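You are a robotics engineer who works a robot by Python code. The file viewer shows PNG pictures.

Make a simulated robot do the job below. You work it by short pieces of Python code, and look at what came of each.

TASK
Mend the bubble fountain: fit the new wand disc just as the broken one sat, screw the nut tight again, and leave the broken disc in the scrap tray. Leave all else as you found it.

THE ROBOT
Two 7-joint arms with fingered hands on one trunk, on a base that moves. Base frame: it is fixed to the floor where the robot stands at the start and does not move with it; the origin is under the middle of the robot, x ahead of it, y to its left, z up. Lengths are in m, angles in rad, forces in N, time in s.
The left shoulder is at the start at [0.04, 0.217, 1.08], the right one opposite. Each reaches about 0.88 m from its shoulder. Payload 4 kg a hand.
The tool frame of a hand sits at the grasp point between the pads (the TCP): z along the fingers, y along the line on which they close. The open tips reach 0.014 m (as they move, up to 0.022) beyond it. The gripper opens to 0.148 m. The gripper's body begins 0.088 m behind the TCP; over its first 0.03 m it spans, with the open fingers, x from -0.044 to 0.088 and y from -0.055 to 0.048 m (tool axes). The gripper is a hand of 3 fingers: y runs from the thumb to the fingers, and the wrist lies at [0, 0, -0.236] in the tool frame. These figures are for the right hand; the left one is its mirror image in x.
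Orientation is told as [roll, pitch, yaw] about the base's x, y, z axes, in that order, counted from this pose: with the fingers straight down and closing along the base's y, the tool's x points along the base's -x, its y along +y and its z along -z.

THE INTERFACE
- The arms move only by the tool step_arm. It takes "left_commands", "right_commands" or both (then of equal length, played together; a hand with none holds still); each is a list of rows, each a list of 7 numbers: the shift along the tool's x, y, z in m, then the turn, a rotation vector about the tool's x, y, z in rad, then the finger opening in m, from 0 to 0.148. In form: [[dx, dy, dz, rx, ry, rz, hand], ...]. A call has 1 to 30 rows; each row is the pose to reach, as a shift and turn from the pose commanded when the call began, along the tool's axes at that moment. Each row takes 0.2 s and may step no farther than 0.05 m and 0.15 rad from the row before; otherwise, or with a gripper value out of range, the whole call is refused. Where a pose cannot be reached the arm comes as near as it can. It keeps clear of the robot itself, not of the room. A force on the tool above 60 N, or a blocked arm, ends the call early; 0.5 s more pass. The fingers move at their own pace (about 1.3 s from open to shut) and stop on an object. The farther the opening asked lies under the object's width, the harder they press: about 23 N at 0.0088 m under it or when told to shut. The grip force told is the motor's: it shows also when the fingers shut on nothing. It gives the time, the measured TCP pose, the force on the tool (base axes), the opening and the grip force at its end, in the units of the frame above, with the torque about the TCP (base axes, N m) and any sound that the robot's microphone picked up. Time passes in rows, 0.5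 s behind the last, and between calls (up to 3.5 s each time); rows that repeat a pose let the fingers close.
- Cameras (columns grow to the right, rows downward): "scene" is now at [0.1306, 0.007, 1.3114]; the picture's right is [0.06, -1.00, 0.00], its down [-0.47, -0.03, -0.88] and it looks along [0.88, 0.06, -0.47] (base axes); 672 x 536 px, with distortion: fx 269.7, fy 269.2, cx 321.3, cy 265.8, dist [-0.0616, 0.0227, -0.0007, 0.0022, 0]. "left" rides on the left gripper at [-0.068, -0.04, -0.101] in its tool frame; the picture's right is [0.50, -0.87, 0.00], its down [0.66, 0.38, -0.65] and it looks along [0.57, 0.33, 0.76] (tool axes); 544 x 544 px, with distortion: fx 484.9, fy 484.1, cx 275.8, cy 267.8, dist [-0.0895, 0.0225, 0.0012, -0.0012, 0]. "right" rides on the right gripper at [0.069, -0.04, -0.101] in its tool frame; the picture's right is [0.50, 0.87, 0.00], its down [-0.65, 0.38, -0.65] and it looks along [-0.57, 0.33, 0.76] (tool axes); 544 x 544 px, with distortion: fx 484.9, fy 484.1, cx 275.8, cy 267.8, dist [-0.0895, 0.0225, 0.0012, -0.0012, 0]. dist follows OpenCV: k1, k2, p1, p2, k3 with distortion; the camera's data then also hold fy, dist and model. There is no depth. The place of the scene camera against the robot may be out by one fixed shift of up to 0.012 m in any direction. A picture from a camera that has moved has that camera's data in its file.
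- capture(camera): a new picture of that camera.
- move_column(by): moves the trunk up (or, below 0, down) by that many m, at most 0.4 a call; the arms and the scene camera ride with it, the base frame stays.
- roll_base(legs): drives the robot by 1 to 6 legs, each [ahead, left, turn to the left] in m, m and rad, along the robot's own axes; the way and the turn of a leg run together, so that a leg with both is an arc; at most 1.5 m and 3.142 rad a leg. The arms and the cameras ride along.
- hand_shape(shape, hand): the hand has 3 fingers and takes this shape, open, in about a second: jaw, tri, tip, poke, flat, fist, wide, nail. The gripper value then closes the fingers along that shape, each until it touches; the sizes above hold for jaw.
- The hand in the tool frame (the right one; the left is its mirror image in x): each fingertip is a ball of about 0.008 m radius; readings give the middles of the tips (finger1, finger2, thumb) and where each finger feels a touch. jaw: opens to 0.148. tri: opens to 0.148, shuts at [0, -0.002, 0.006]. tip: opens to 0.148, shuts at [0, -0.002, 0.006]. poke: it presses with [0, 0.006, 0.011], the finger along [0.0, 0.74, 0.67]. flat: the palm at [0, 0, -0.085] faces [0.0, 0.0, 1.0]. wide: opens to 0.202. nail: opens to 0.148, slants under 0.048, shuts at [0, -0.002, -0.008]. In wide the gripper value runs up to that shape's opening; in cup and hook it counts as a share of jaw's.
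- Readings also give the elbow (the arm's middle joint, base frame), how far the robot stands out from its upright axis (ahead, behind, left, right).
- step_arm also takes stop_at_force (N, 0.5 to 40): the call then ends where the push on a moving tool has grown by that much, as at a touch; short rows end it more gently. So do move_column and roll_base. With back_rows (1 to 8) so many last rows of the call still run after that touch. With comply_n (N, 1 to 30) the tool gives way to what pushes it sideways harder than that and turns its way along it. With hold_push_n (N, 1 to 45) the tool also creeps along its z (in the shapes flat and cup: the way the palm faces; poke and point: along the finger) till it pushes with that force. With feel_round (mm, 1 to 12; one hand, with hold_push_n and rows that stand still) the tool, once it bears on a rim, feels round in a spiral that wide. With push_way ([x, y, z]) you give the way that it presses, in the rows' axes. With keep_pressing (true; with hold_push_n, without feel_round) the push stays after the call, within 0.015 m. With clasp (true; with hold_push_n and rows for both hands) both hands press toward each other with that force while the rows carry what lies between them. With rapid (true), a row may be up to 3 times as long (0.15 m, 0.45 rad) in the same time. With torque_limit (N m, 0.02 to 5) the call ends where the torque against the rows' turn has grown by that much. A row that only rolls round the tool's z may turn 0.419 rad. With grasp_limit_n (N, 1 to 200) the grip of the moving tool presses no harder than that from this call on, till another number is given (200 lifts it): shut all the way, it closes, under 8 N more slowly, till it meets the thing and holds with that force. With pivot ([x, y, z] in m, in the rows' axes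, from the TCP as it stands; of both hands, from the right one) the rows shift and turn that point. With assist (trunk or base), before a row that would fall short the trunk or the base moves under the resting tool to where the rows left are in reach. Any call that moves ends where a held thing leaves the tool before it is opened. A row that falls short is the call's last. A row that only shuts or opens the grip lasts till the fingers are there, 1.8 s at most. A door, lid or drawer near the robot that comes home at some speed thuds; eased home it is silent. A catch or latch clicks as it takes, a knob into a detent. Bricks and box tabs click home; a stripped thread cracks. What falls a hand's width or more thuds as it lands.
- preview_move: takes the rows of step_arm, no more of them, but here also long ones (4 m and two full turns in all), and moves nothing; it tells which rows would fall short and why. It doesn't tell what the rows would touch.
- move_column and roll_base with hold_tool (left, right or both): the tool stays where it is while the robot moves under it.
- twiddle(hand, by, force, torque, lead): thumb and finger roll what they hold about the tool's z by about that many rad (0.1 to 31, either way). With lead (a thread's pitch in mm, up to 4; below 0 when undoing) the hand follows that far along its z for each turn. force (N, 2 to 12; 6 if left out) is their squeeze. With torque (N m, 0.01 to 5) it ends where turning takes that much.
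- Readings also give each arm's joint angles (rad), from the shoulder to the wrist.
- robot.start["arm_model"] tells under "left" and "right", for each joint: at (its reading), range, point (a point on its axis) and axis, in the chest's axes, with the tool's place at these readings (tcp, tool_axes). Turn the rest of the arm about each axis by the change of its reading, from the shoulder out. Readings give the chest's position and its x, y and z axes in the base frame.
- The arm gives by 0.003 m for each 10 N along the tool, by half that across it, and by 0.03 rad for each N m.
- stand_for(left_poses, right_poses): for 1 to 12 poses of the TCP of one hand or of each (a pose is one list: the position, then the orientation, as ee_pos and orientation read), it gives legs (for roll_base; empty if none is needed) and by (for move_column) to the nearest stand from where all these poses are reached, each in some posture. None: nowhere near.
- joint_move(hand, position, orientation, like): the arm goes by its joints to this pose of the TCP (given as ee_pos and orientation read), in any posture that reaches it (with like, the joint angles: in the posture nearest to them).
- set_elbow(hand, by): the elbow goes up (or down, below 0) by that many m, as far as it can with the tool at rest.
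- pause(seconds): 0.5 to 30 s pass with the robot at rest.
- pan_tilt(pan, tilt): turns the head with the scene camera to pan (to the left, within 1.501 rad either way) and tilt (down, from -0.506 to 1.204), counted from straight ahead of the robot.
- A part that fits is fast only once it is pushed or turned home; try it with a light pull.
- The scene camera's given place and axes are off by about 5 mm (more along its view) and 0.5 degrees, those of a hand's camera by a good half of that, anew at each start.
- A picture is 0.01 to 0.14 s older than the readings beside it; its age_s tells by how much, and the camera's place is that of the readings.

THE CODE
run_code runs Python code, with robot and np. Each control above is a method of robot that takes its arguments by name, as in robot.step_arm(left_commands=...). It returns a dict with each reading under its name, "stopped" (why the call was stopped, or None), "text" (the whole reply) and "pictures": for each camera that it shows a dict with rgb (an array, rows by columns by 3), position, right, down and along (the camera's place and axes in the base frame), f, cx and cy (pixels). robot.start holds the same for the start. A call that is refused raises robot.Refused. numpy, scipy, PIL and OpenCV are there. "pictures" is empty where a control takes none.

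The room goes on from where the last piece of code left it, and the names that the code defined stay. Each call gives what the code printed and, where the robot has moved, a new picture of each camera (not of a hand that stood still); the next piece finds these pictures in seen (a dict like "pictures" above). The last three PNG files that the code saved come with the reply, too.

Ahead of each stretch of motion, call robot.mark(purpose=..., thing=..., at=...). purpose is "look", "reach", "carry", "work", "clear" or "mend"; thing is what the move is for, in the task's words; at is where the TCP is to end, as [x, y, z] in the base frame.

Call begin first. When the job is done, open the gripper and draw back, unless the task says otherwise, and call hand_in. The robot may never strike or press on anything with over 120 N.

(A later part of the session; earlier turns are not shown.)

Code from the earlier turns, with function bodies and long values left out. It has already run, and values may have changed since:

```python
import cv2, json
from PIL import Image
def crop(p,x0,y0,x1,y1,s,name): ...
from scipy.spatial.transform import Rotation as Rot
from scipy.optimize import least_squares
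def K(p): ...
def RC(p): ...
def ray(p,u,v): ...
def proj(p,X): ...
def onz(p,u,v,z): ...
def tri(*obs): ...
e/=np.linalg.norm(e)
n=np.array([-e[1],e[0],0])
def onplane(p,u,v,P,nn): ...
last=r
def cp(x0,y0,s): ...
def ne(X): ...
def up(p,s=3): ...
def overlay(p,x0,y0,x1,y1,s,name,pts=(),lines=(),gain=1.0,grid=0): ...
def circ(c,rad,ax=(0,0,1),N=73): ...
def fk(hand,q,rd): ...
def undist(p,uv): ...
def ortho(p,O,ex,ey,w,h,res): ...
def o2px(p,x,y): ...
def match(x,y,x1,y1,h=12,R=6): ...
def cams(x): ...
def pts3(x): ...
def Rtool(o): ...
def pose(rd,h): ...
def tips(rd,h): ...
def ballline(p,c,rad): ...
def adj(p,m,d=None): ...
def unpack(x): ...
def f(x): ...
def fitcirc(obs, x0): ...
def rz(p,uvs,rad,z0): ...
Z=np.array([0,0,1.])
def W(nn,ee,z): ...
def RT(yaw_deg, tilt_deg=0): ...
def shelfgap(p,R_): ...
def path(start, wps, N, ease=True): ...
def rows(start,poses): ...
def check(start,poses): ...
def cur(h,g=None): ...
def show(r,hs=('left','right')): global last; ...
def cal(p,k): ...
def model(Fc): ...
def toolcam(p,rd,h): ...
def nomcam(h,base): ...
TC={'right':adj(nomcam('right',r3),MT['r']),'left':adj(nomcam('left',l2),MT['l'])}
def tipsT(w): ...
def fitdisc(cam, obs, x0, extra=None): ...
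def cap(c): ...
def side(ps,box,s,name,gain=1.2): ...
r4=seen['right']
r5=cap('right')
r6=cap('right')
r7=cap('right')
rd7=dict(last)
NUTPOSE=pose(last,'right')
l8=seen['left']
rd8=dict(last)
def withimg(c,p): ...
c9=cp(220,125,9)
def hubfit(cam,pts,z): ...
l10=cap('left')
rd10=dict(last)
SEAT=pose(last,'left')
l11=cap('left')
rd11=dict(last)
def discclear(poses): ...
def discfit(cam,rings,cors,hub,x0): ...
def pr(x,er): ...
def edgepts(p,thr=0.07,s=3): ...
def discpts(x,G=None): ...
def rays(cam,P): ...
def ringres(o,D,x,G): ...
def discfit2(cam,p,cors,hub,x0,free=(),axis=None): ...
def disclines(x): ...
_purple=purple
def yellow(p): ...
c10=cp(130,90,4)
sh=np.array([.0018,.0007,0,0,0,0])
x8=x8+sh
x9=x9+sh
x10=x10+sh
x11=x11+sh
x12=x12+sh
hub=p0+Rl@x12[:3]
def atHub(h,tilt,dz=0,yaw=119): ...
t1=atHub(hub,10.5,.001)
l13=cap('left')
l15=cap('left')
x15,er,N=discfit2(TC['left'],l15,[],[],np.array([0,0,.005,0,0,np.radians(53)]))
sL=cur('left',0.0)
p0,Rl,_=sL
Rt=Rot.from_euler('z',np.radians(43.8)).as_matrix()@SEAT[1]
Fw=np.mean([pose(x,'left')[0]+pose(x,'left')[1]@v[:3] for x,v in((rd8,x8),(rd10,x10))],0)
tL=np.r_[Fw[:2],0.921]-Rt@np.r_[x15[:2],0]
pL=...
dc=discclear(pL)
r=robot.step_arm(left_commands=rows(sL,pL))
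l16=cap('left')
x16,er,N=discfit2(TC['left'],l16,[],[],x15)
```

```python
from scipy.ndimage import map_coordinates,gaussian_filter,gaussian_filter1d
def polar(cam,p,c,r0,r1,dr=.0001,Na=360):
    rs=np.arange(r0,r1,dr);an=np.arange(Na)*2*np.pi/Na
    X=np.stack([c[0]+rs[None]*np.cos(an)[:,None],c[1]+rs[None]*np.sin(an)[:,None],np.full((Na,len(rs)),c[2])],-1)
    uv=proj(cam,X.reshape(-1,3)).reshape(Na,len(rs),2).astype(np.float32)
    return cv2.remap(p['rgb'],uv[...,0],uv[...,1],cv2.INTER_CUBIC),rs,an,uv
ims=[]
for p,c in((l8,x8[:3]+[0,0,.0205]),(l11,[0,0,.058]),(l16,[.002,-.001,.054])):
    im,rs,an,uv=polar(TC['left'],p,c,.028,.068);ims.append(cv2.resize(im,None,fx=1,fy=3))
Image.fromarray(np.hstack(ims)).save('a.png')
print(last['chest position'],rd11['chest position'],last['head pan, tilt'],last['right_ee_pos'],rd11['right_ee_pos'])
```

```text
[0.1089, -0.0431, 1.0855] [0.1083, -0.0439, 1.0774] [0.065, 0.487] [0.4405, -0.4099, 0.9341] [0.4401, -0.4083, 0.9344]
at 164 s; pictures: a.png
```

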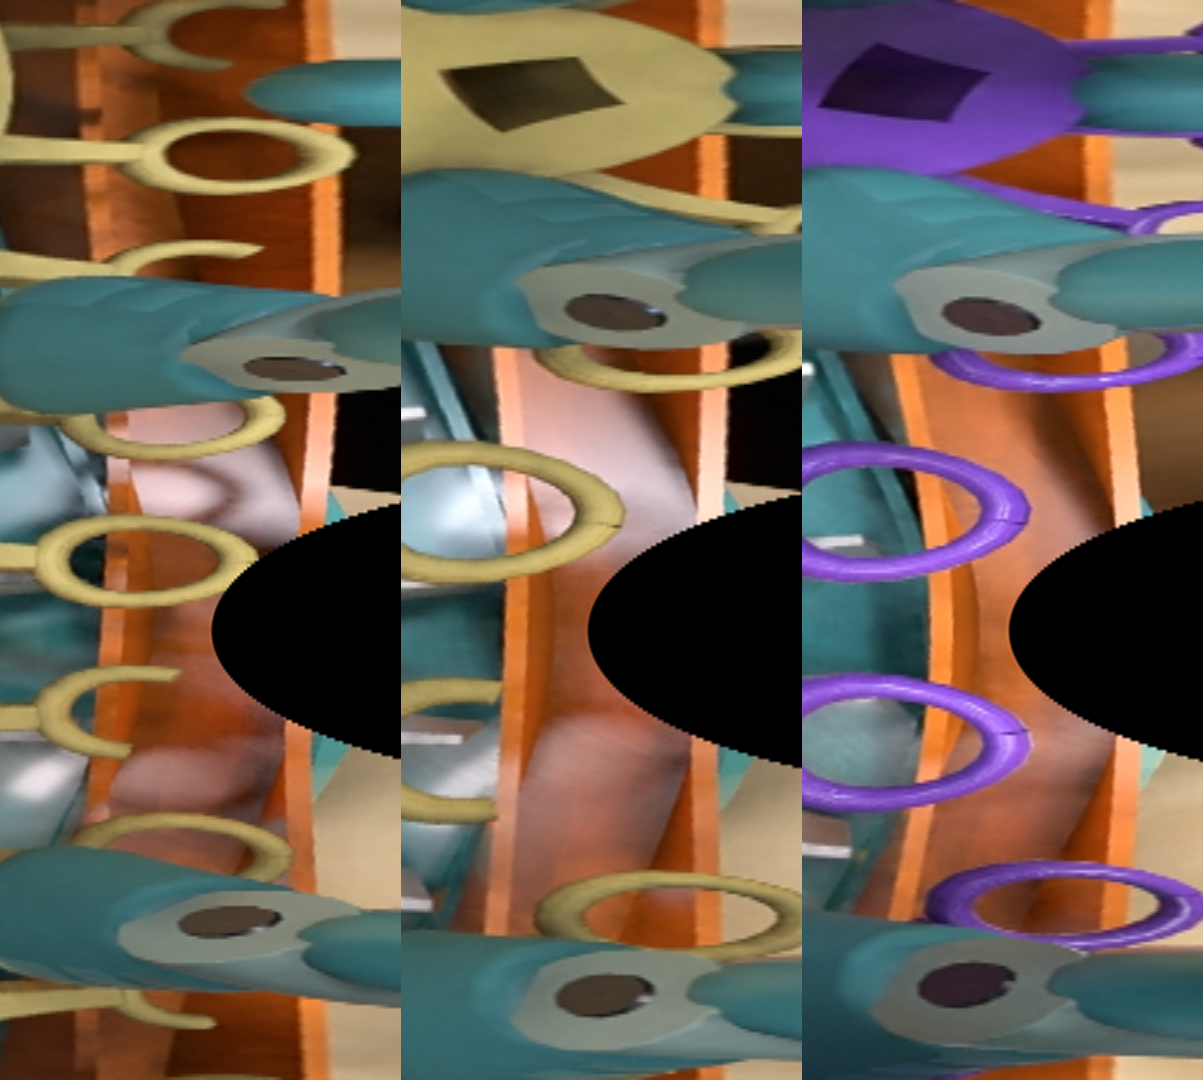

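```python
def rimpts(cam,p,c,wins):
    im,rs,an,uv=polar(cam,p,c,.052,.066);im=gaussian_filter1d(im.astype(float),2,axis=1);g=np.gradient(im,axis=1);o=[]
    for a,b in wins:
        for i in range(a,b):
            sc=g[i,:-25].sum(1)*(im[i,8:-17,0]>im[i,8:-17,2]+25);j=int(sc[:95].argmax())
            k=j+17+int(np.linalg.norm(g[i,j+17:j+36],axis=1).argmax())
            o.append([uv[i,j],uv[i,k]])
    return np.array(o,float)
def rimfit(cam,P,c,Rm=.0588,hw=.00125,ax=Z):
    o,D0=rays(cam,P[:,0]);o,D1=rays(cam,P[:,1])
    def f(x):
        r_=[]
        for D,R_ in((D0,Rm-hw),(D1,Rm+hw)):
            X=o+D*(((x-o)@ax)/(D@ax))[:,None];r_.append(np.linalg.norm(X-x,axis=1)-R_)
        return np.concatenate(r_)/.0002
    s=least_squares(f,c,loss='cauchy',x_scale=.001);return s.x,np.median(abs(s.fun))*.2
w8=[(0,16),(67,90),(134,162),(262,292),(345,360)];w11=[(0,9),(48,63),(136,160),(258,282),(350,360)]
P8=rimpts(TC['left'],l8,x8[:3]+[0,0,.0205],w8);P11=rimpts(TC['left'],l11,[0,0,.058],w11);P16=rimpts(TC['left'],l16,[.002,-.001,.054],w11)
P10=rimpts(TC['left'],l10,[0,0,.0255],[(0,6),(50,70),(140,160),(262,282),(352,360)])
for Rm in(.0588,.0583,.0593):
    print(Rm,[(np.round(v[0]*1000,2),round(v[1],2)) for v in(rimfit(TC['left'],P,np.array([0,0,z]),Rm) for P,z in((P8,.04),(P10,.025),(P11,.058),(P16,.054)))])
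print('discs',x8[:3]*1000,x10[:3]*1000,x11[:3]*1000,x16[:3]*1000)
print('stud l8',[onz(TC['left'],*c9(545,856),z)*1000 for z in(.012,.013)],'l10',[onz(TC['left'],*c10(586,659),z)*1000 for z in(-.002,-.001)])
```

```text
0.0588 [(array([-0.84, -0.42, 38.3 ]), np.float64(0.1)), (array([-0.03,  1.46, 24.8 ]), np.float64(0.16)), (array([-0.06,  0.42, 57.84]), np.float64(0.08)), (array([-0.01, -2.21, 52.88]), np.float64(0.07))]
0.0583 [(array([-1.4 , -0.75, 37.15]), np.float64(0.1)), (array([-0.59,  1.13, 23.77]), np.float64(0.16)), (array([-0.63,  0.09, 56.54]), np.float64(0.08)), (array([-0.57, -2.52, 51.62]), np.float64(0.06))]
0.0593 [(array([-0.28, -0.1 , 39.44]), np.float64(0.11)), (array([ 0.54,  1.8 , 25.82]), np.float64(0.17)), (array([ 0.51,  0.74, 59.15]), np.float64(0.08)), (array([ 0.55, -1.91, 54.14]), np.float64(0.07))]
discs [-0.4594 -1.3904 19.1066] [-0.1093  0.2847  5.3756] [-0.0623  0.058   4.3311] [ 2.0378 -1.0911  4.6742]
stud l8 [array([-0.4233, -1.3783, 12.    ]), array([ 0.1891, -1.0389, 13.    ])] l10 [array([-0.3425, -0.0721, -2.    ]), array([ 0.3624,  0.3319, -1.    ])]
at 164 s; pictures: none, as the robot has not moved
```

```python
cb0=cp(215,75,5.5);cb1=lambda X,Y:cb0(X-715,Y)
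for nm,pts,z in(('l11',[cb0(*q) for q in[(248,400),(264,368),(300,344),(355,334),(410,348),(445,380)]],.0522),('l16',[cb1(*q) for q in[(1002,450),(1020,408),(1060,376),(1112,363),(1165,376),(1205,410)]],.0473)):
    P=np.array([onz(TC['left'],u,v,z)[:2] for u,v in pts])
    print(nm,hubfit(TC['left'],pts,z)*1000,least_squares(lambda x:np.linalg.norm(P-x,axis=1)-.0068,[0,0]).x*1000)
print('corner l11',onz(TC['left'],*cb0(392,355),.0522)*1000,onz(TC['left'],*cb0(398,457),.0522-.013)*1000,'edge',onz(TC['left'],*cb0(275,394),.0522)*1000)
print('corner l16',onz(TC['left'],*cb1(1072,385),.0473)*1000,onz(TC['left'],*cb1(1080,488),.0473-.013)*1000,'edge',onz(TC['left'],*cb1(1200,420),.0473)*1000)
def shaft(c,ph,z):
    sq=lambda zz:np.array([[c[0]+.00566*np.cos(ph+np.pi/4+k*np.pi/2),c[1]+.00566*np.sin(ph+np.pi/4+k*np.pi/2),zz] for k in range(5)])
    return [sq(z),sq(z-.013),circ([*c,z],.0068),circ([*c,z-.02],.003)]
overlay(withimg(TC['left'],l11),240,105,325,190,8,'a.png',[],shaft([.0004,-.0006],np.radians(8.7),.0522),1)
overlay(withimg(TC['left'],l16),245,110,330,195,8,'b.png',[],shaft([.001,-.00265],np.radians(52.3),.0473),1)
```

```text
l11 [ 0.3543 -0.6169  6.729 ] [ 0.4372 -0.5814]
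l16 [ 1.1978 -3.2123  6.5402] [ 1.5143 -3.1142]
corner l11 [-3.008 -5.383 52.2  ] [-2.986  -5.5006 39.2   ] edge [-4.2939  1.9992 52.2   ]
corner l16 [-4.4617 -3.7616 47.3   ] [-4.5394 -4.205  34.3   ] edge [ 1.2428 -9.1802 47.3   ]
at 164 s; pictures: a.png, b.png
```

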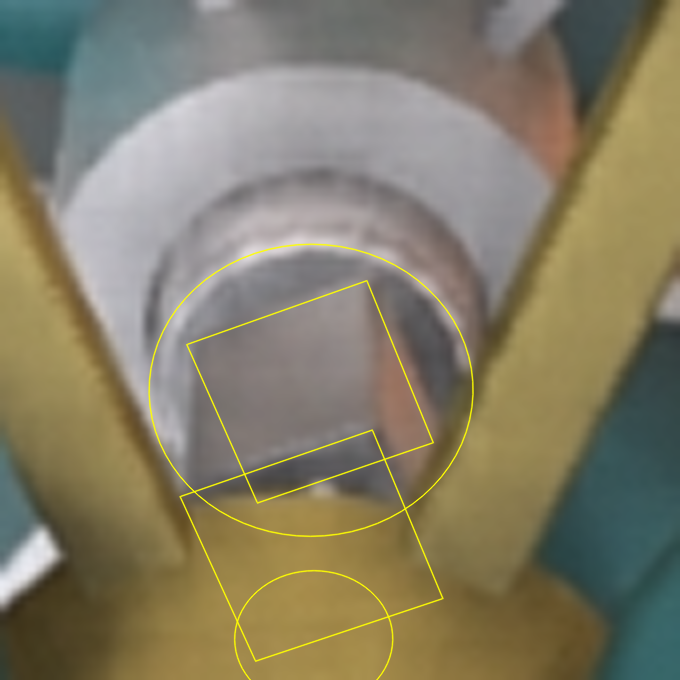

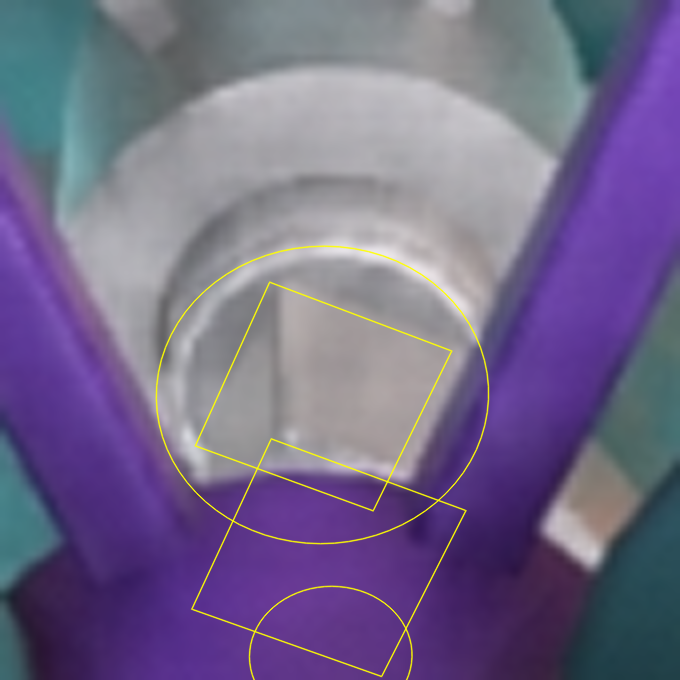

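```python
p0,Rl=pose(last,'left')
robot.mark(purpose="carry",thing="new wand disc",at=list(map(float,p0+Rl@[-.00035,-.00195,.029])))
rw=[[-.00035,-.00195,z,0,0,.018,0.0] for z in(.003,.006,.009,.012,.0142)]
r=robot.step_arm(left_commands=rw,stop_at_force=3);show(r,('left',))
l17=cap('left');rd17=dict(last);x17,er,N=discfit2(TC['left'],l17,[],[],x16);pr(x17,er);print(N)
P17=rimpts(TC['left'],l17,[.0004,0,.039],w11);c17,er=rimfit(TC['left'],P17,np.array([0,0,.039]));print('rim',c17*1000,er,'shaft',(c17[:2]+[.00126,-.00084])*1000,'bore bottom',(x17[:3]+discpts(x17)[2][:,2]*.0136)*1000)
overlay(withimg(TC['left'],l17),225,120,345,285,7,'a.png',[],[],1.3)
```

```text
t 166.1 stopped None
left ne [0.0478 0.4915 0.9043] ori [-0.004, -0.004, 2.083] F [-0.8, -0.4, 0.1] T [0.02, 0.01, 0.01] w 0.0242 gf 7.6 gap 0.016 
   q [1.518, 0.215, -1.314, 1.688, -2.443, 2.306, 1.515] elbow [-0.0176  0.2292  1.0752]
  > left_touch: [[-0.0096, 0.0058, 0.0062], [0.0143, 0.0072, 0.0063], [-0.0006, -0.0142, 0.0064]]
  > right_touch: [[0.013, 0.0081, 0.0068], [-0.0145, 0.0089, 0.0056], [0.0003, -0.014, 0.0055]]
  > left joints allow a turn about the tool's z of: [4.712, -1.745]
pos [ 1.7566 -1.3938  4.584 ] tilt deg [-0.3611 -1.5594] phase 52.13717723145632 res 0.41
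1458
rim [ 0.2596 -0.5034 38.4728] 0.06315419423806244 shaft [ 1.5196 -1.3434] bore bottom [ 1.3865 -1.3081 18.1787]
at 166 s; pictures: scene, left, a.png
```

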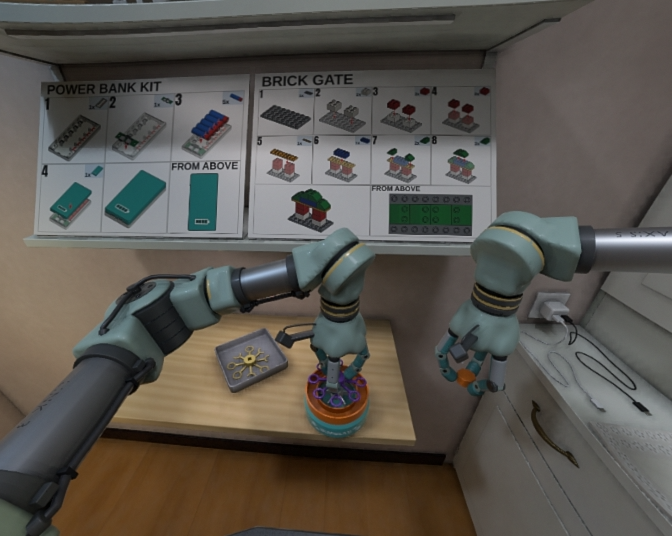

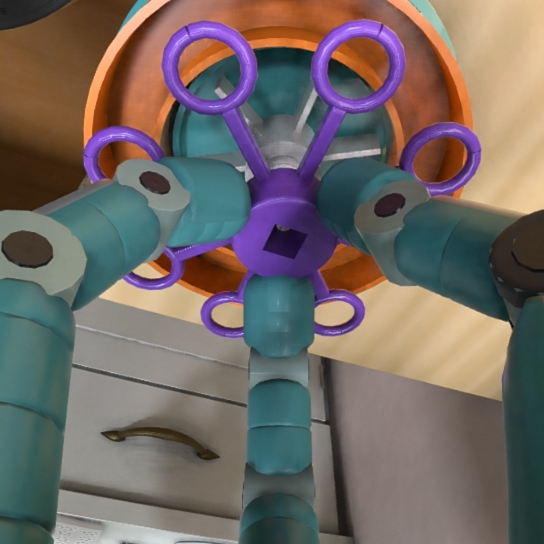

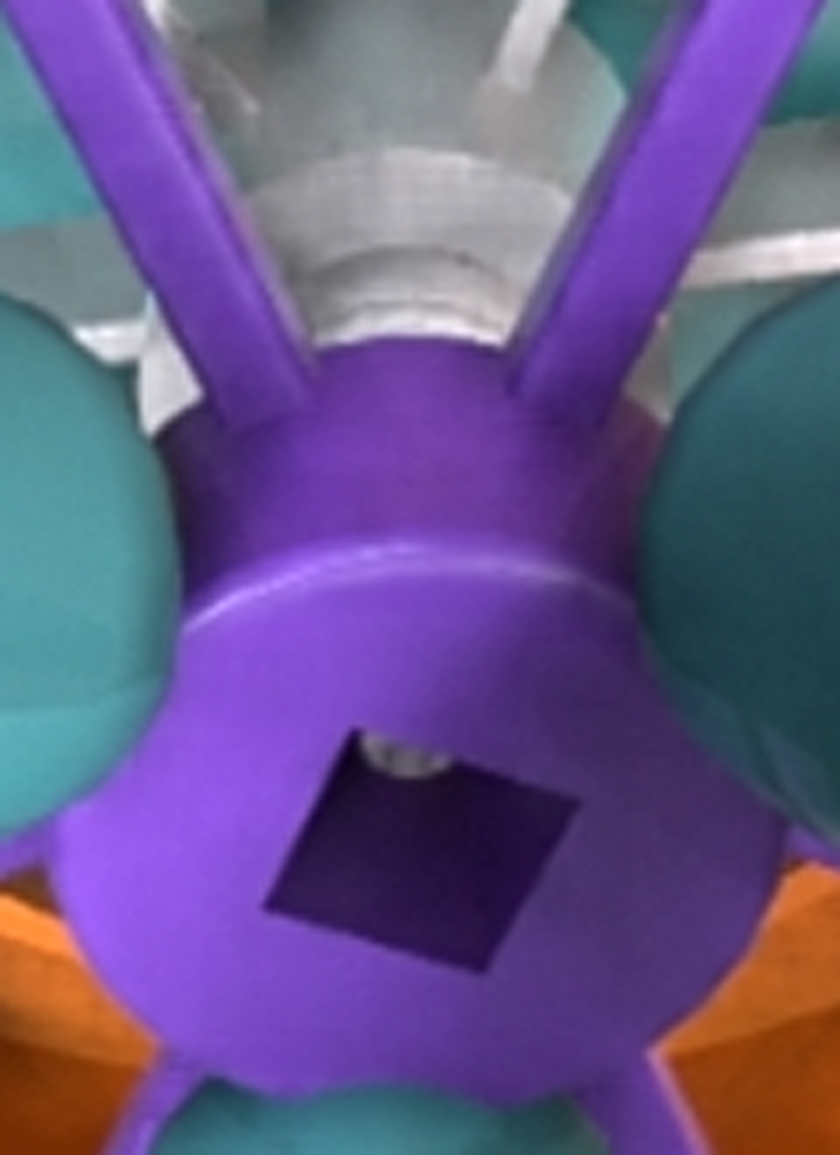

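```python
p0,Rl=pose(last,'left')
robot.mark(purpose="carry",thing="new wand disc",at=list(map(float,p0-Z*.015)))
rw=[[.0001,0,z,0,0,0,0.0] for z in(.0015,.003,.0055,.008,.0105,.0125,.014,.015,.016)]
r=robot.step_arm(left_commands=rw,stop_at_force=3);show(r,('left',))
l18=cap('left');rd18=dict(last);x18,er,N=discfit2(TC['left'],l18,[],[],x17);pr(x18,er);print(N)
P18=rimpts(TC['left'],l18,[.0004,0,.0245],[(0,6),(50,70),(140,160),(262,282),(352,360)]);c18,er=rimfit(TC['left'],P18,np.array([0,0,.0245]));print('rim',c18*1000,er,'hub top over rim',(c18[2]-x18[2])*1000,'(old: 19.2)')
side([l10,l18],(200,140,360,300),4.5,'a.png',1.1)
```

```text
t 168.2 stopped None
left ne [0.0462 0.4918 0.8884] ori [-0.004, -0.004, 2.083] F [0.3, 0.8, 1.9] T [-0.01, -0.02, -0.01] w 0.0238 gf 8.0 gap 0.017 
   q [1.491, 0.218, -1.323, 1.695, -2.457, 2.285, 1.527] elbow [-0.0176  0.2268  1.0617]
  > left_touch: [[-0.0111, 0.0074, 0.0073], [0.0143, 0.0087, 0.0056], [0.0006, -0.015, 0.0069]]
  > right_touch: [[0.0133, 0.0087, 0.0067], [-0.0144, 0.0083, 0.006], [0.0005, -0.0146, 0.0055]]
  > left joints allow a turn about the tool's z of: [4.712, -1.745]
pos [ 1.484  -1.1508  4.5852] tilt deg [ 0.0245 -0.3219] phase 52.45109895961172 res 0.45
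1460
rim [ 0.5203 -0.0874 23.8396] 0.07496165807177602 hub top over rim 19.254423132651894 (old: 19.2)
at 168 s; pictures: scene, left, a.png
```

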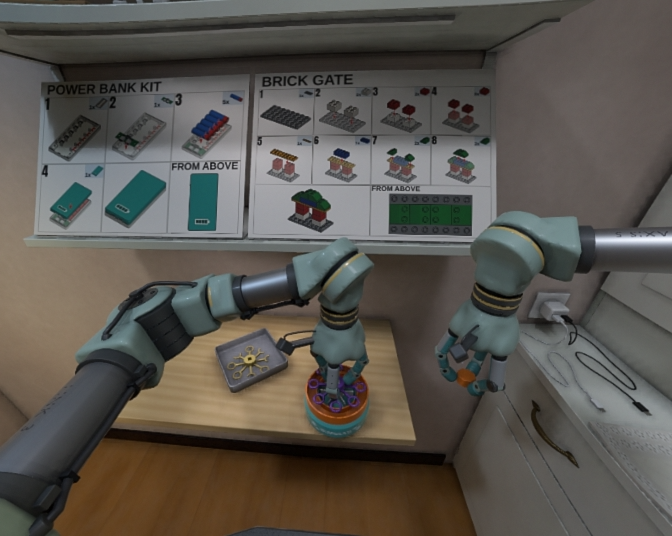

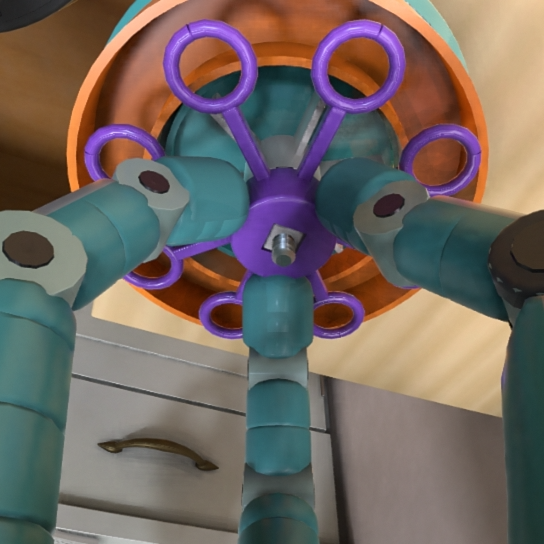

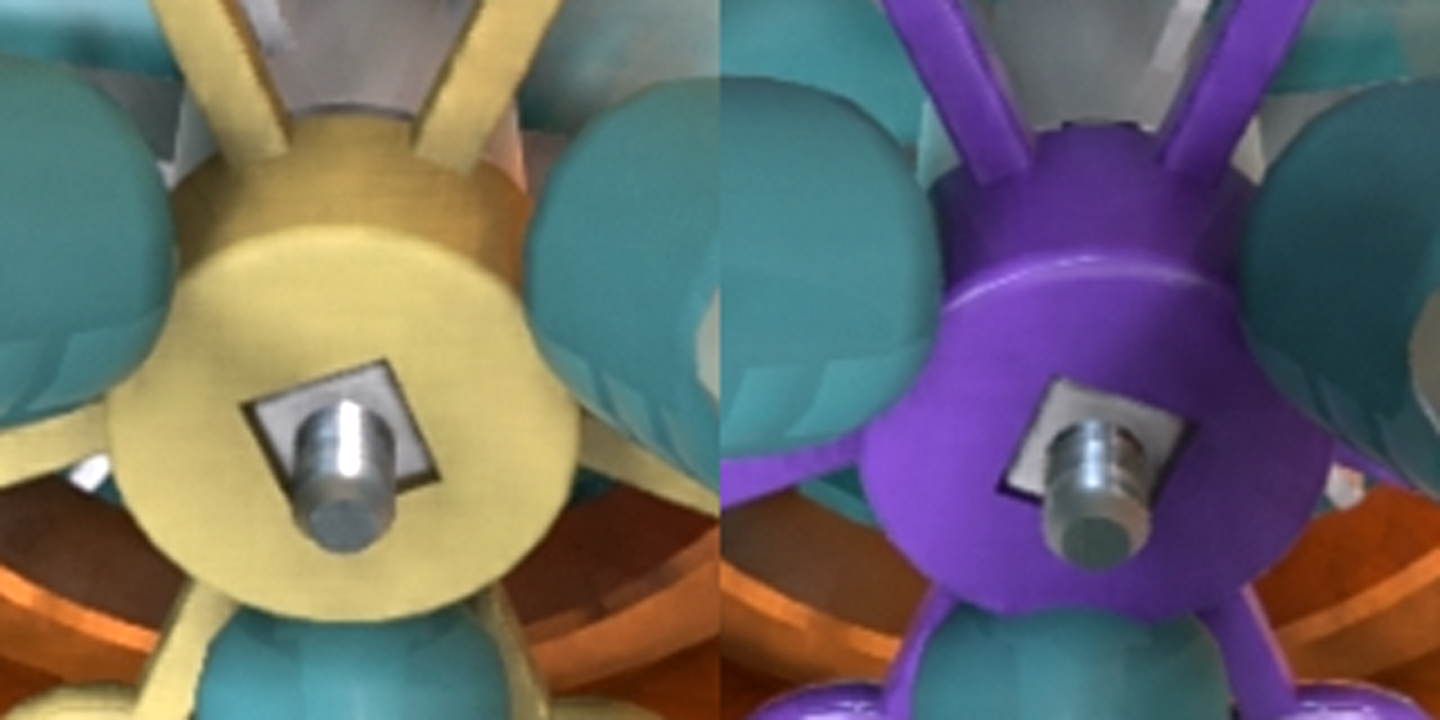

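```python
p0,Rl=pose(last,'left')
robot.mark(purpose="clear",thing="new wand disc",at=list(map(float,W(.02,.25,.935))))
r=robot.step_arm(left_commands=[[0,0,-.0005,0,0,0,.04]]);show(r,())
sL=cur('left',.04);sR=cur('right',0.0);p0,Rl,_=sL
Rn=Rtool([0,0,rd7['right_orientation'][2]])
tR=NUTPOSE[0]+Z*.014
pL=path(sL,[(p0+Z*.022,Rl,.044,.2),(p0+Z*.036-e*.03-n*.004,Rl,.05,.36),(W(.02,.25,.935),Rl,.06,1)],14)+[(W(.02,.25,.935),Rl,.06)]*3
pR=[sR]*4+path(sR,[(tR+e*.03+Z*.008,Rn,0,.75),(tR,Rn,0,1)],13)
print(check(sL,pL),check(sR,pR),[round(float(np.linalg.norm(a[0]-b[0])),3) for a,b in zip(pL,pR)])
robot.mark(purpose="carry",thing="nut",at=list(map(float,tR)))
r=robot.step_arm(left_commands=rows(sL,pL),right_commands=rows(sR,pR));show(r)
r19=cap('right');l19=cap('left');rd19=dict(last)
side([r7,r19],(130,60,430,330),2.4,'a.png')
```

```text
t 169.9 stopped None
  > left_touch: [[-0.0113, 0.0059, 0.003], [0.0132, 0.006, 0.0046], [0.0014, -0.0144, 0.0051]]
  > right_touch: [[0.0132, 0.0078, 0.007], [-0.0139, 0.0081, 0.0061], [0.0001, -0.0139, 0.0066]]
  > left joints allow a turn about the tool's z of: [4.712, -1.745]
step 0.028 turn 0.000 shelf gap 0.017 (end 0.052) step 0.024 turn 0.003 shelf gap 0.020 (end 0.020) [0.223, 0.222, 0.221, 0.223, 0.224, 0.224, 0.224, 0.225, 0.228, 0.233, 0.24, 0.248, 0.257, 0.264, 0.255, 0.249, 0.244]
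t 174.7 stopped None
left ne [0.0228 0.2494 0.936 ] ori [-0.003, -0.003, 2.083] F [1.0, 0.4, 0.2] T [0.0, -0.02, 0.01] w 0.0576 gf 0.1 gap 0.050 
   q [1.592, 0.855, -1.29, 1.986, -2.302, 2.33, 1.187] elbow [-0.1199  0.021   1.0997]
right ne [0.0503 0.4931 0.9242] ori [0.001, -0.003, -1.701] F [-0.1, 0.0, -0.7] T [0.01, -0.02, 0.01] w 0.0252 gf 6.5 gap 0.020 
   q [1.983, 0.192, -1.894, 1.663, -1.646, 1.567, -2.499] elbow [-0.0412  0.7551  1.2212]
  > right_touch: [[0.0127, 0.0077, 0.0061], [-0.0137, 0.0074, 0.0058], [-0.0002, -0.0139, 0.006]]
  > left joints allow a turn about the tool's z of: [4.363, -2.094]
  > right joints allow a turn about the tool's z of: [5.585, -0.349]
at 175 s; pictures: scene, right, left, a.png
```

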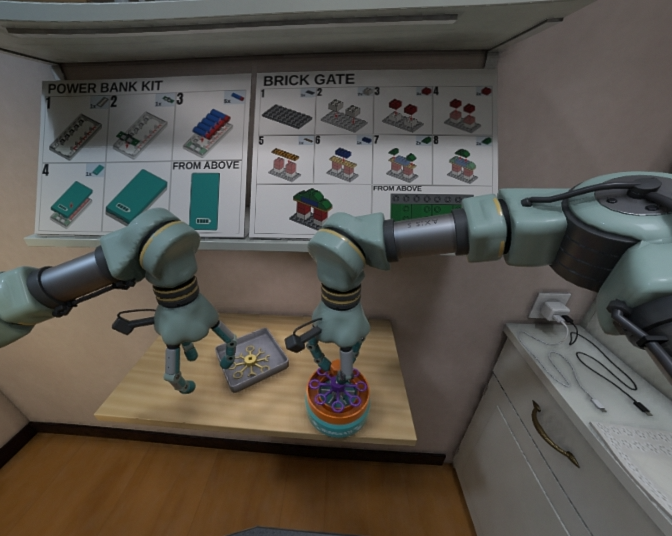

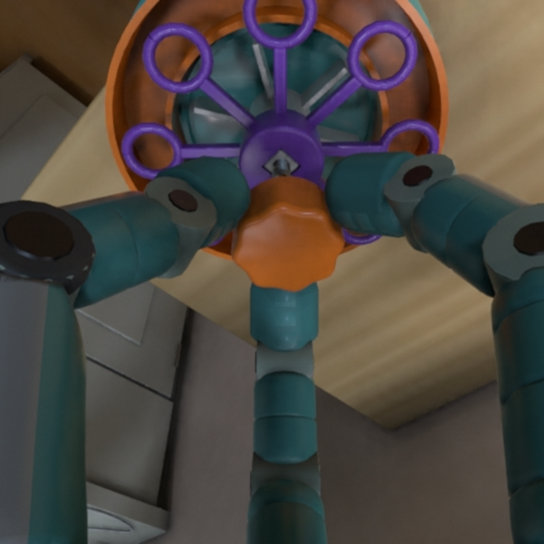

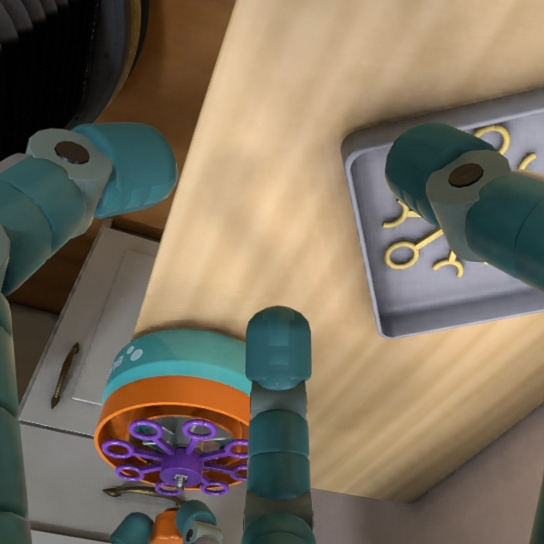

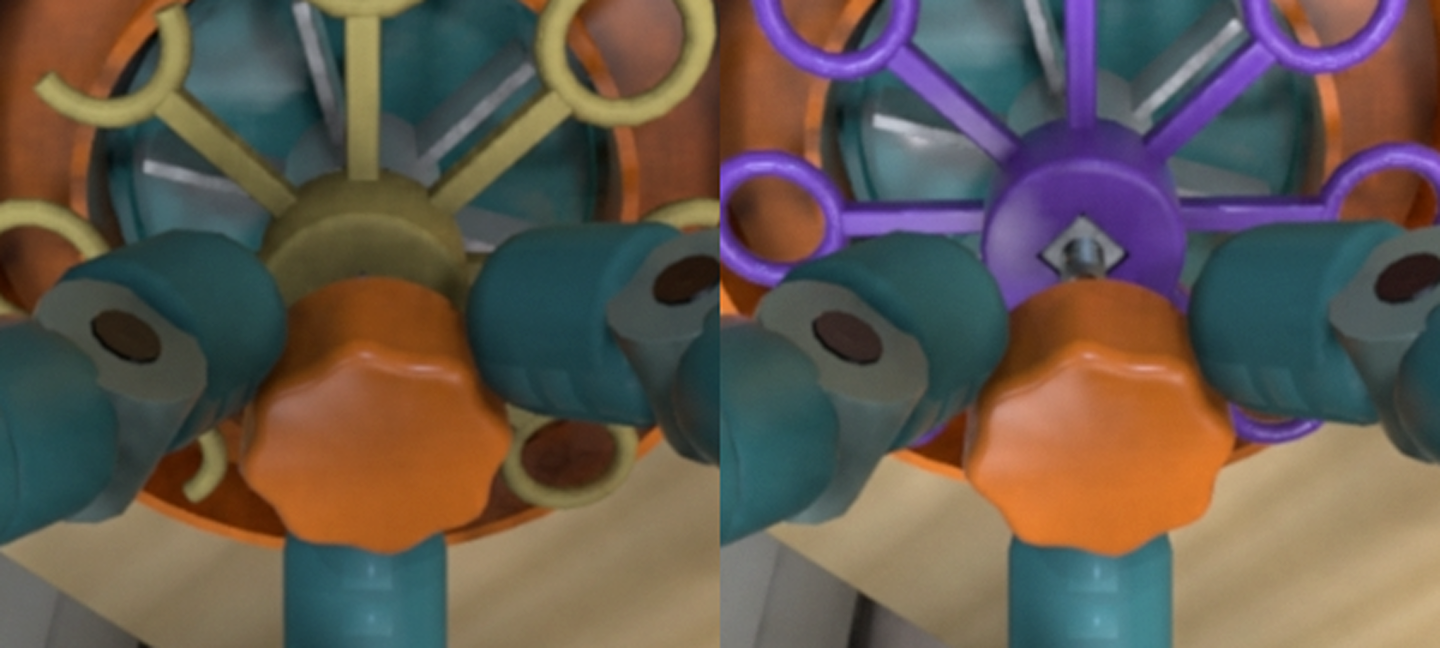

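```python
x19,er,N=discfit2(TC['right'],r19,[],[],np.array([0,0,.041,0,0,np.radians(15)]));pr(x19,er);print(N)
purple=yellow;XS={}
for nm,p,z,ph in(('r4',r4,.018,-14),('r5',r5,.018,15),('r6',r6,.019,19),('r7',r7,.026,15)):
    XS[nm],er,N=discfit2(TC['right'],p,[],[],np.array([0,0,z,0,0,np.radians(ph)]));print(nm,N,end=' ');pr(XS[nm],er)
purple=_purple
overlay(withimg(TC['right'],r19),215,105,355,300,6,'a.png',[],disclines(x19)[-2:],1.3)
side([r5,r6],(215,135,350,300),5.3,'b.png',1.3)
crop(l19,120,430,240,544,9,'c.png')
```

```text
pos [ 0.9446 -0.4579 39.9205] tilt deg [0.6198 0.2872] phase 14.306925782470644 res 0.57
981
r4 829 pos [-0.8264 -0.5255 18.3512] tilt deg [ 0.4076 -0.631 ] phase 75.96532872683964 res 0.53
r5 932 pos [-0.4781 -0.9716 18.7565] tilt deg [ 0.6011 -0.3664] phase 14.228372705668587 res 0.57
r6 264 pos [-0.0239 -0.4692 17.914 ] tilt deg [-1.107   0.3908] phase 16.5156117211972 res 0.88
r7 965 pos [-0.2381 -0.0811 26.4651] tilt deg [-0.9127 -0.3234] phase 14.661164909961284 res 0.5
at 175 s; pictures: a.png, b.png, c.png
```

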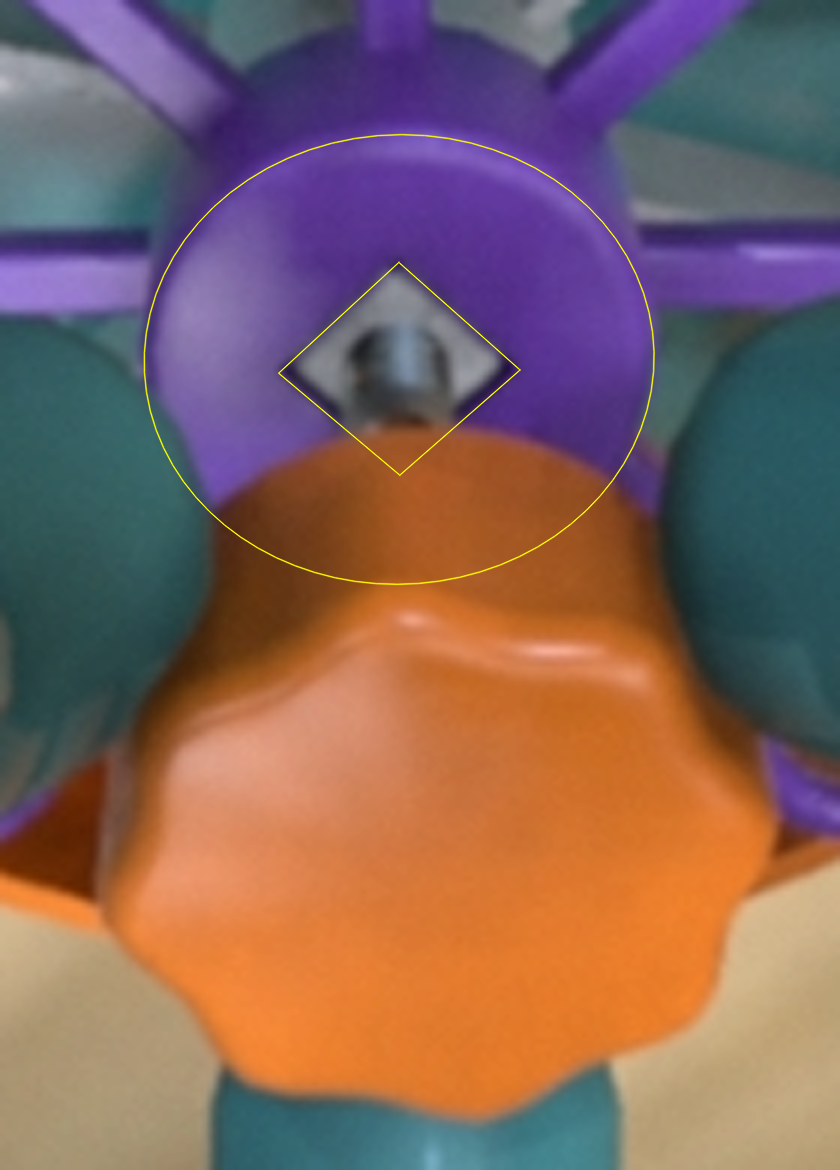

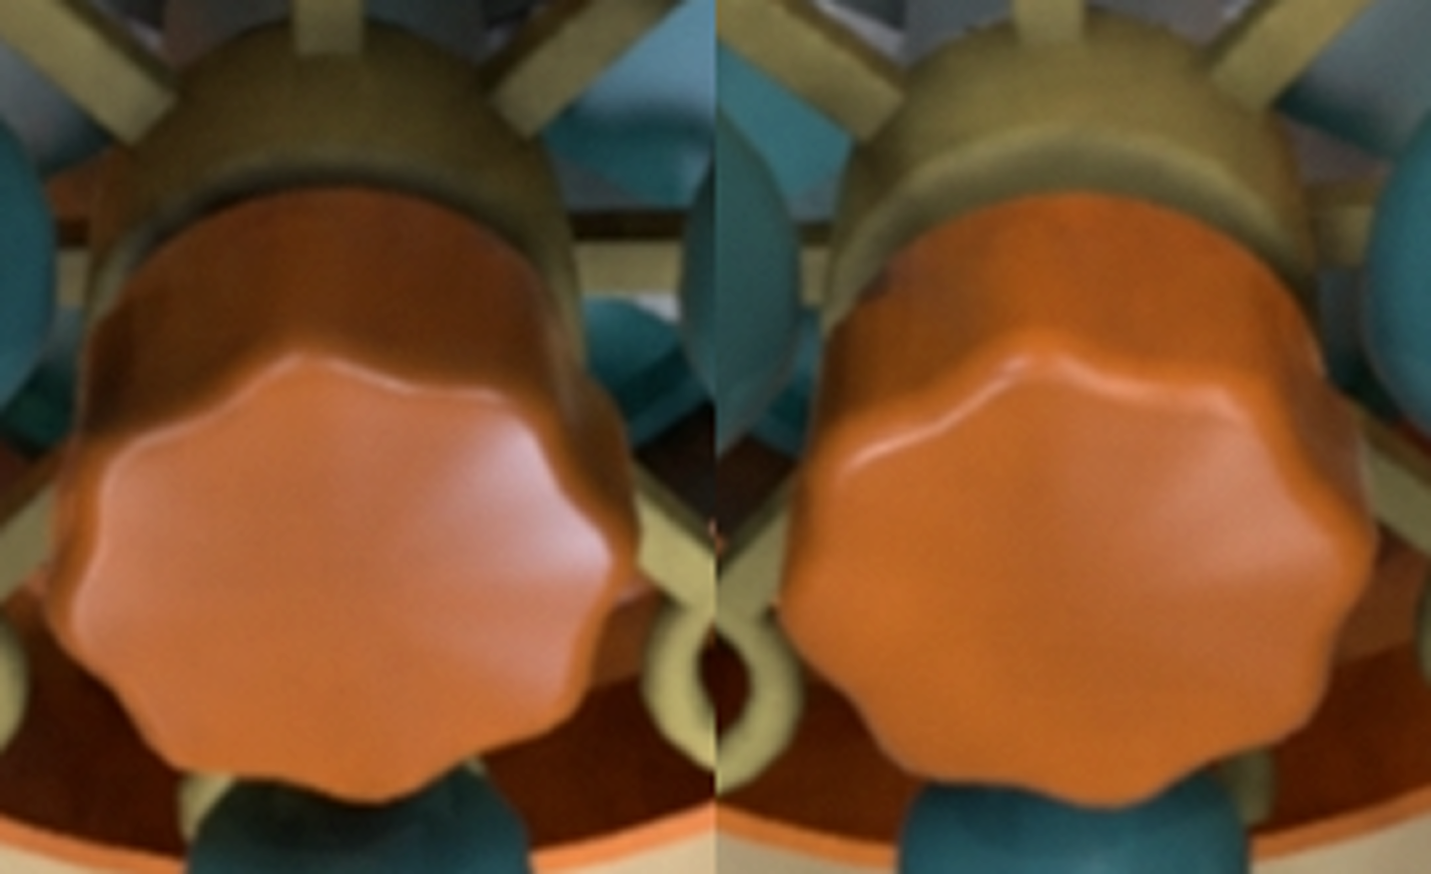

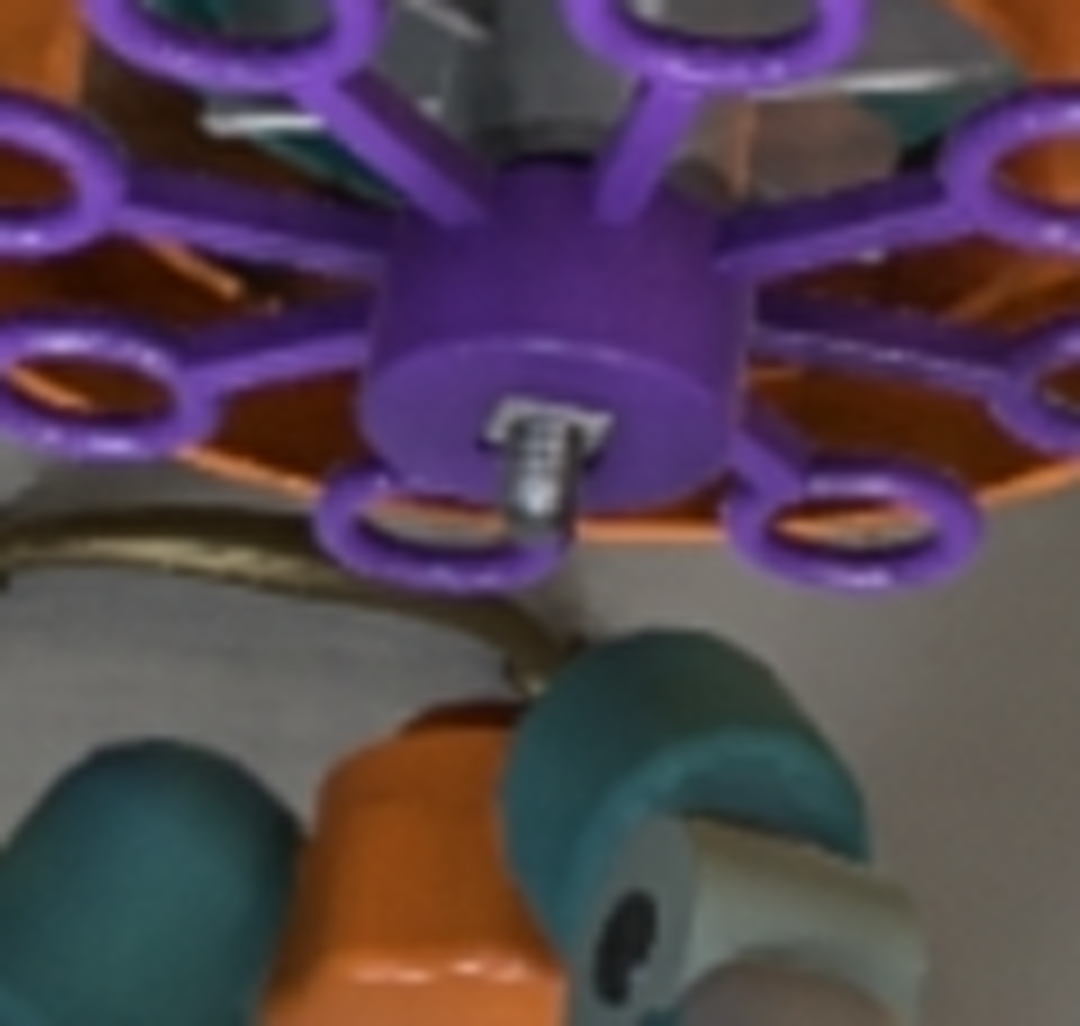

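```python
cA=cp(215,135,5.3);cB=lambda X,Y:cA(X-715.5,Y);cC=cp(215,105,6)
lob={'r5':[cA(*q) for q in[(50,612),(170,765),(370,802),(570,715),(638,545)]],'r6':[cB(*q) for q in[(783,610),(905,768),(1105,807),(1312,720),(1377,545)]],'r19':[cC(*q) for q in[(103,915),(250,1085),(478,1120),(705,1020),(778,830)]]}
ned={'r5':[cA(*q) for q in[(170,238),(250,200),(350,187),(450,208),(520,255)]],'r6':[cB(*q) for q in[(900,250),(980,208),(1078,192),(1180,212),(1250,258)]],'r19':[cC(*q) for q in[(230,490),(320,445),(432,427),(540,448),(630,500)]]}
for k in lob:
    for z in(-.001,0,.001,.002): print(k,z,'top',hubfit(TC['right'],lob[k],z)*1000,'bottom',hubfit(TC['right'],ned[k],z+.014)*1000)
print('stud',onz(TC['right'],*cC(400,362),x19[2])*1000)
```

```text
r5 -0.001 top [ 0.0541 -1.1421 14.5049] bottom [ 0.9398 -1.8761 13.1711]
r5 0 top [-0.6198 -0.7387 14.6515] bottom [ 0.3573 -1.5292 13.2878]
r5 0.001 top [-1.2937 -0.3353 14.7982] bottom [-0.2252 -1.1823 13.4045]
r5 0.002 top [-1.9676  0.0681 14.9449] bottom [-0.8077 -0.8354 13.5211]
r6 -0.001 top [ 0.4154 -0.0534 14.6499] bottom [ 1.4903 -1.0119 12.8151]
r6 0 top [-0.2548  0.361  14.798 ] bottom [ 0.9127 -0.6573 12.9286]
r6 0.001 top [-0.9251  0.7754 14.9462] bottom [ 0.3351 -0.3028 13.0421]
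r6 0.002 top [-1.5953  1.1898 15.0943] bottom [-0.2425  0.0517 13.1556]
r19 -0.001 top [-0.38    1.7055 14.8865] bottom [ 0.1062  0.9064 13.4501]
r19 0 top [-1.0583  2.1377 15.037 ] bottom [-0.4837  1.2779 13.5693]
r19 0.001 top [-1.7366  2.5699 15.1876] bottom [-1.0735  1.6494 13.6884]
r19 0.002 top [-2.4148  3.0021 15.3381] bottom [-1.6634  2.0209 13.8076]
stud [ 1.4467 -0.683  39.9205]
at 175 s; pictures: none, as the robot has not moved
```

```python
pR_,RR_=pose(last,'right');pL_,RL_=pose(last,'left')
def worldcam(h,rd,p):
    pp,R_=pose(rd,h);c=TC[h];q=dict(p);Rc=R_@RC(c);q.update(position=pp+R_@c['position'],right=Rc[:,0],down=Rc[:,1],along=Rc[:,2]);return q
wl=worldcam('left',last,l19)
cc19=cp(120,430,9)
hubw=pR_+RR_@x19[:3]
uvh=np.array(cc19(548,425));o,d=ray(wl,*uvh);X=o+d*((hubw-o)@d);print('cam shift',(hubw-X)*1000)
wl['position']=wl['position']+(hubw-X)
T2W=lambda v:pR_+RR_@np.array(v)
L=[circ(hubw,.01375),circ(T2W([.0012,-.00055,.0329]),.003),circ(T2W([.0001,.0009,.0131]),.0134),circ(T2W([.0005,.0011,-.0024]),.0146),circ(T2W([0,.0009,.0167]),.009)]
overlay(wl,120,430,240,544,9,'a.png',[],L,1.2)
ws=cal(cap('scene'),'s');uvs=proj(ws,hubw)[0];print(uvs)
crop(ws,315,345,360,405,18,'b.png')
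```

```text
cam shift [-0.9356 -1.2083  2.8991]
[337.2966 380.363 ]
at 175 s; pictures: a.png, b.png
```

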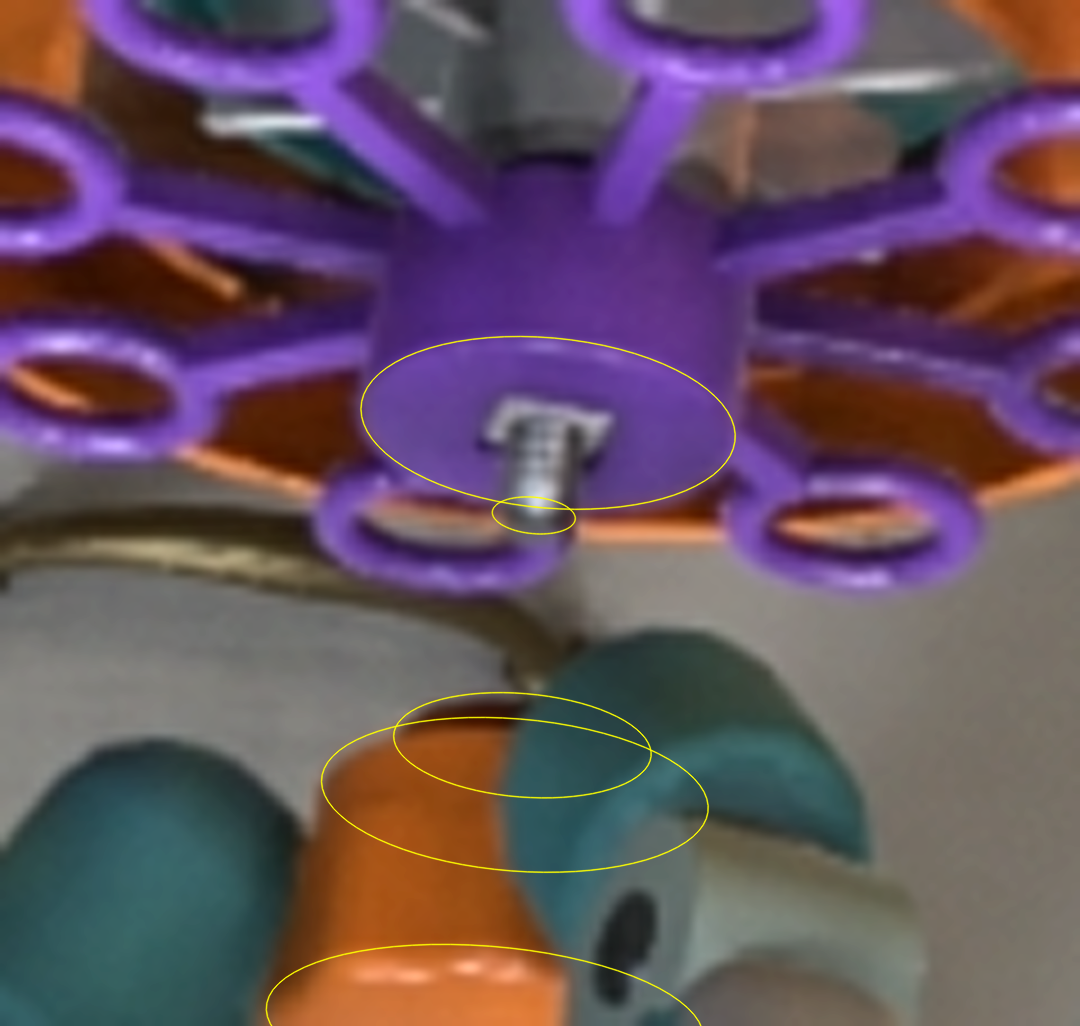

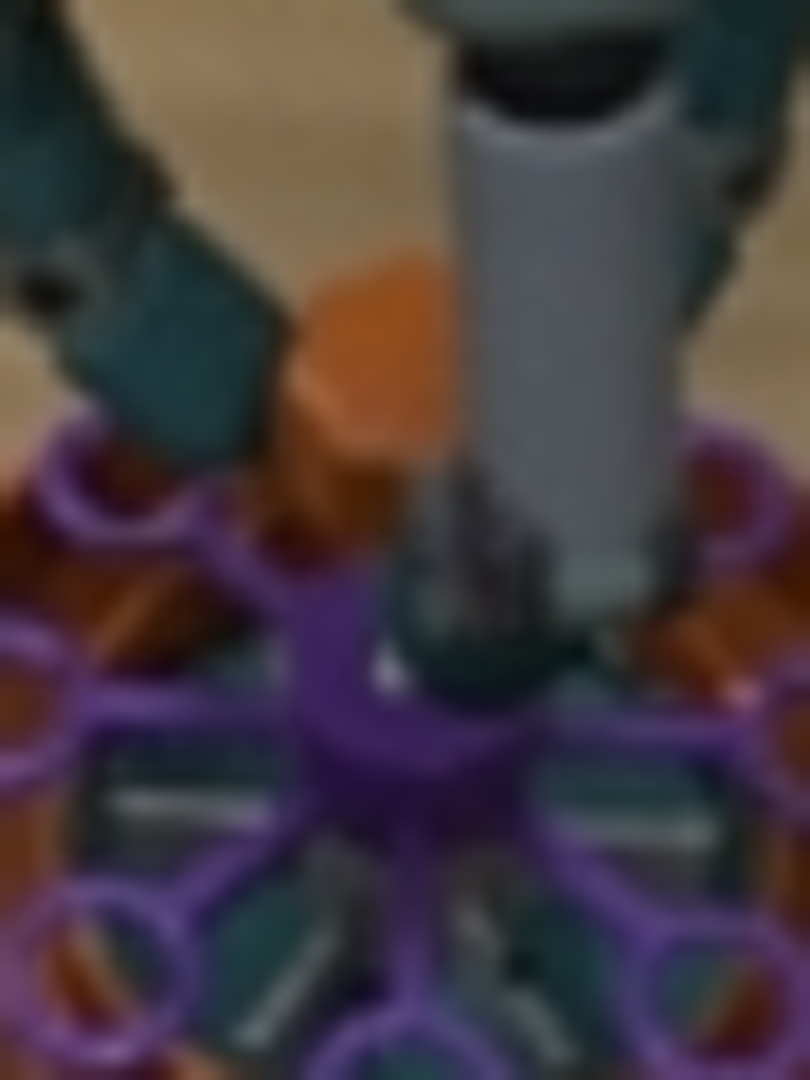

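```python
robot.mark(purpose="carry",thing="nut",at=list(map(float,pR_+RR_@[.0007,-.00125,.0195])))
rw=[[.0007,-.00125,z,0,0,0,0.0] for z in(.004,.008,.012,.0145,.016,.017,.018,.019,.020,.021,.022)]
r=robot.step_arm(right_commands=rw,stop_at_force=3);show(r,('right',));print(r['right_fingertips'])
r20=cap('right');l20=cap('left');rd20=dict(last)
x20,er,N=discfit2(TC['right'],r20,[],[],x19+[-.0007,.00125,-.019,0,0,0]);pr(x20,er);print(N)
side([r7,r20],(130,60,430,330),2.4,'a.png');side([l19,l20],(130,440,230,544),7,'b.png')
```

```text
t 176.9 stopped stopped in row 9 (right hand): the force on the tool changed by as much as was asked; the commanded pose now lies on the row's line, as far along as the tool got
right ne [0.0479 0.4911 0.9039] ori [-0.001, -0.003, -1.701] F [1.0, -1.0, -0.8] T [0.01, -0.01, 0.01] w 0.0252 gf 6.7 gap 0.016 
   q [1.951, 0.192, -1.906, 1.682, -1.67, 1.534, -2.464] elbow [-0.0353  0.7536  1.2107]
  > right_touch: [[0.013, 0.008, 0.006], [-0.0145, 0.0076, 0.0055], [-0.001, -0.0131, 0.0053]]
  > right joints allow a turn about the tool's z of: [5.585, -0.524]
  > stopped in row 9 (right hand): the force on the tool changed by as much as was asked; the commanded pose now lies on the row's line, as far along as the tool got
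[[0.0173, 0.011, 0.0063], [-0.0179, 0.0109, 0.0052], [0.0002, -0.0193, 0.0064]]
pos [ 0.1551  1.2239 21.0318] tilt deg [0.3167 0.3652] phase 14.271422823453936 res 0.52
1178
at 177 s; pictures: scene, right, a.png, b.png
```

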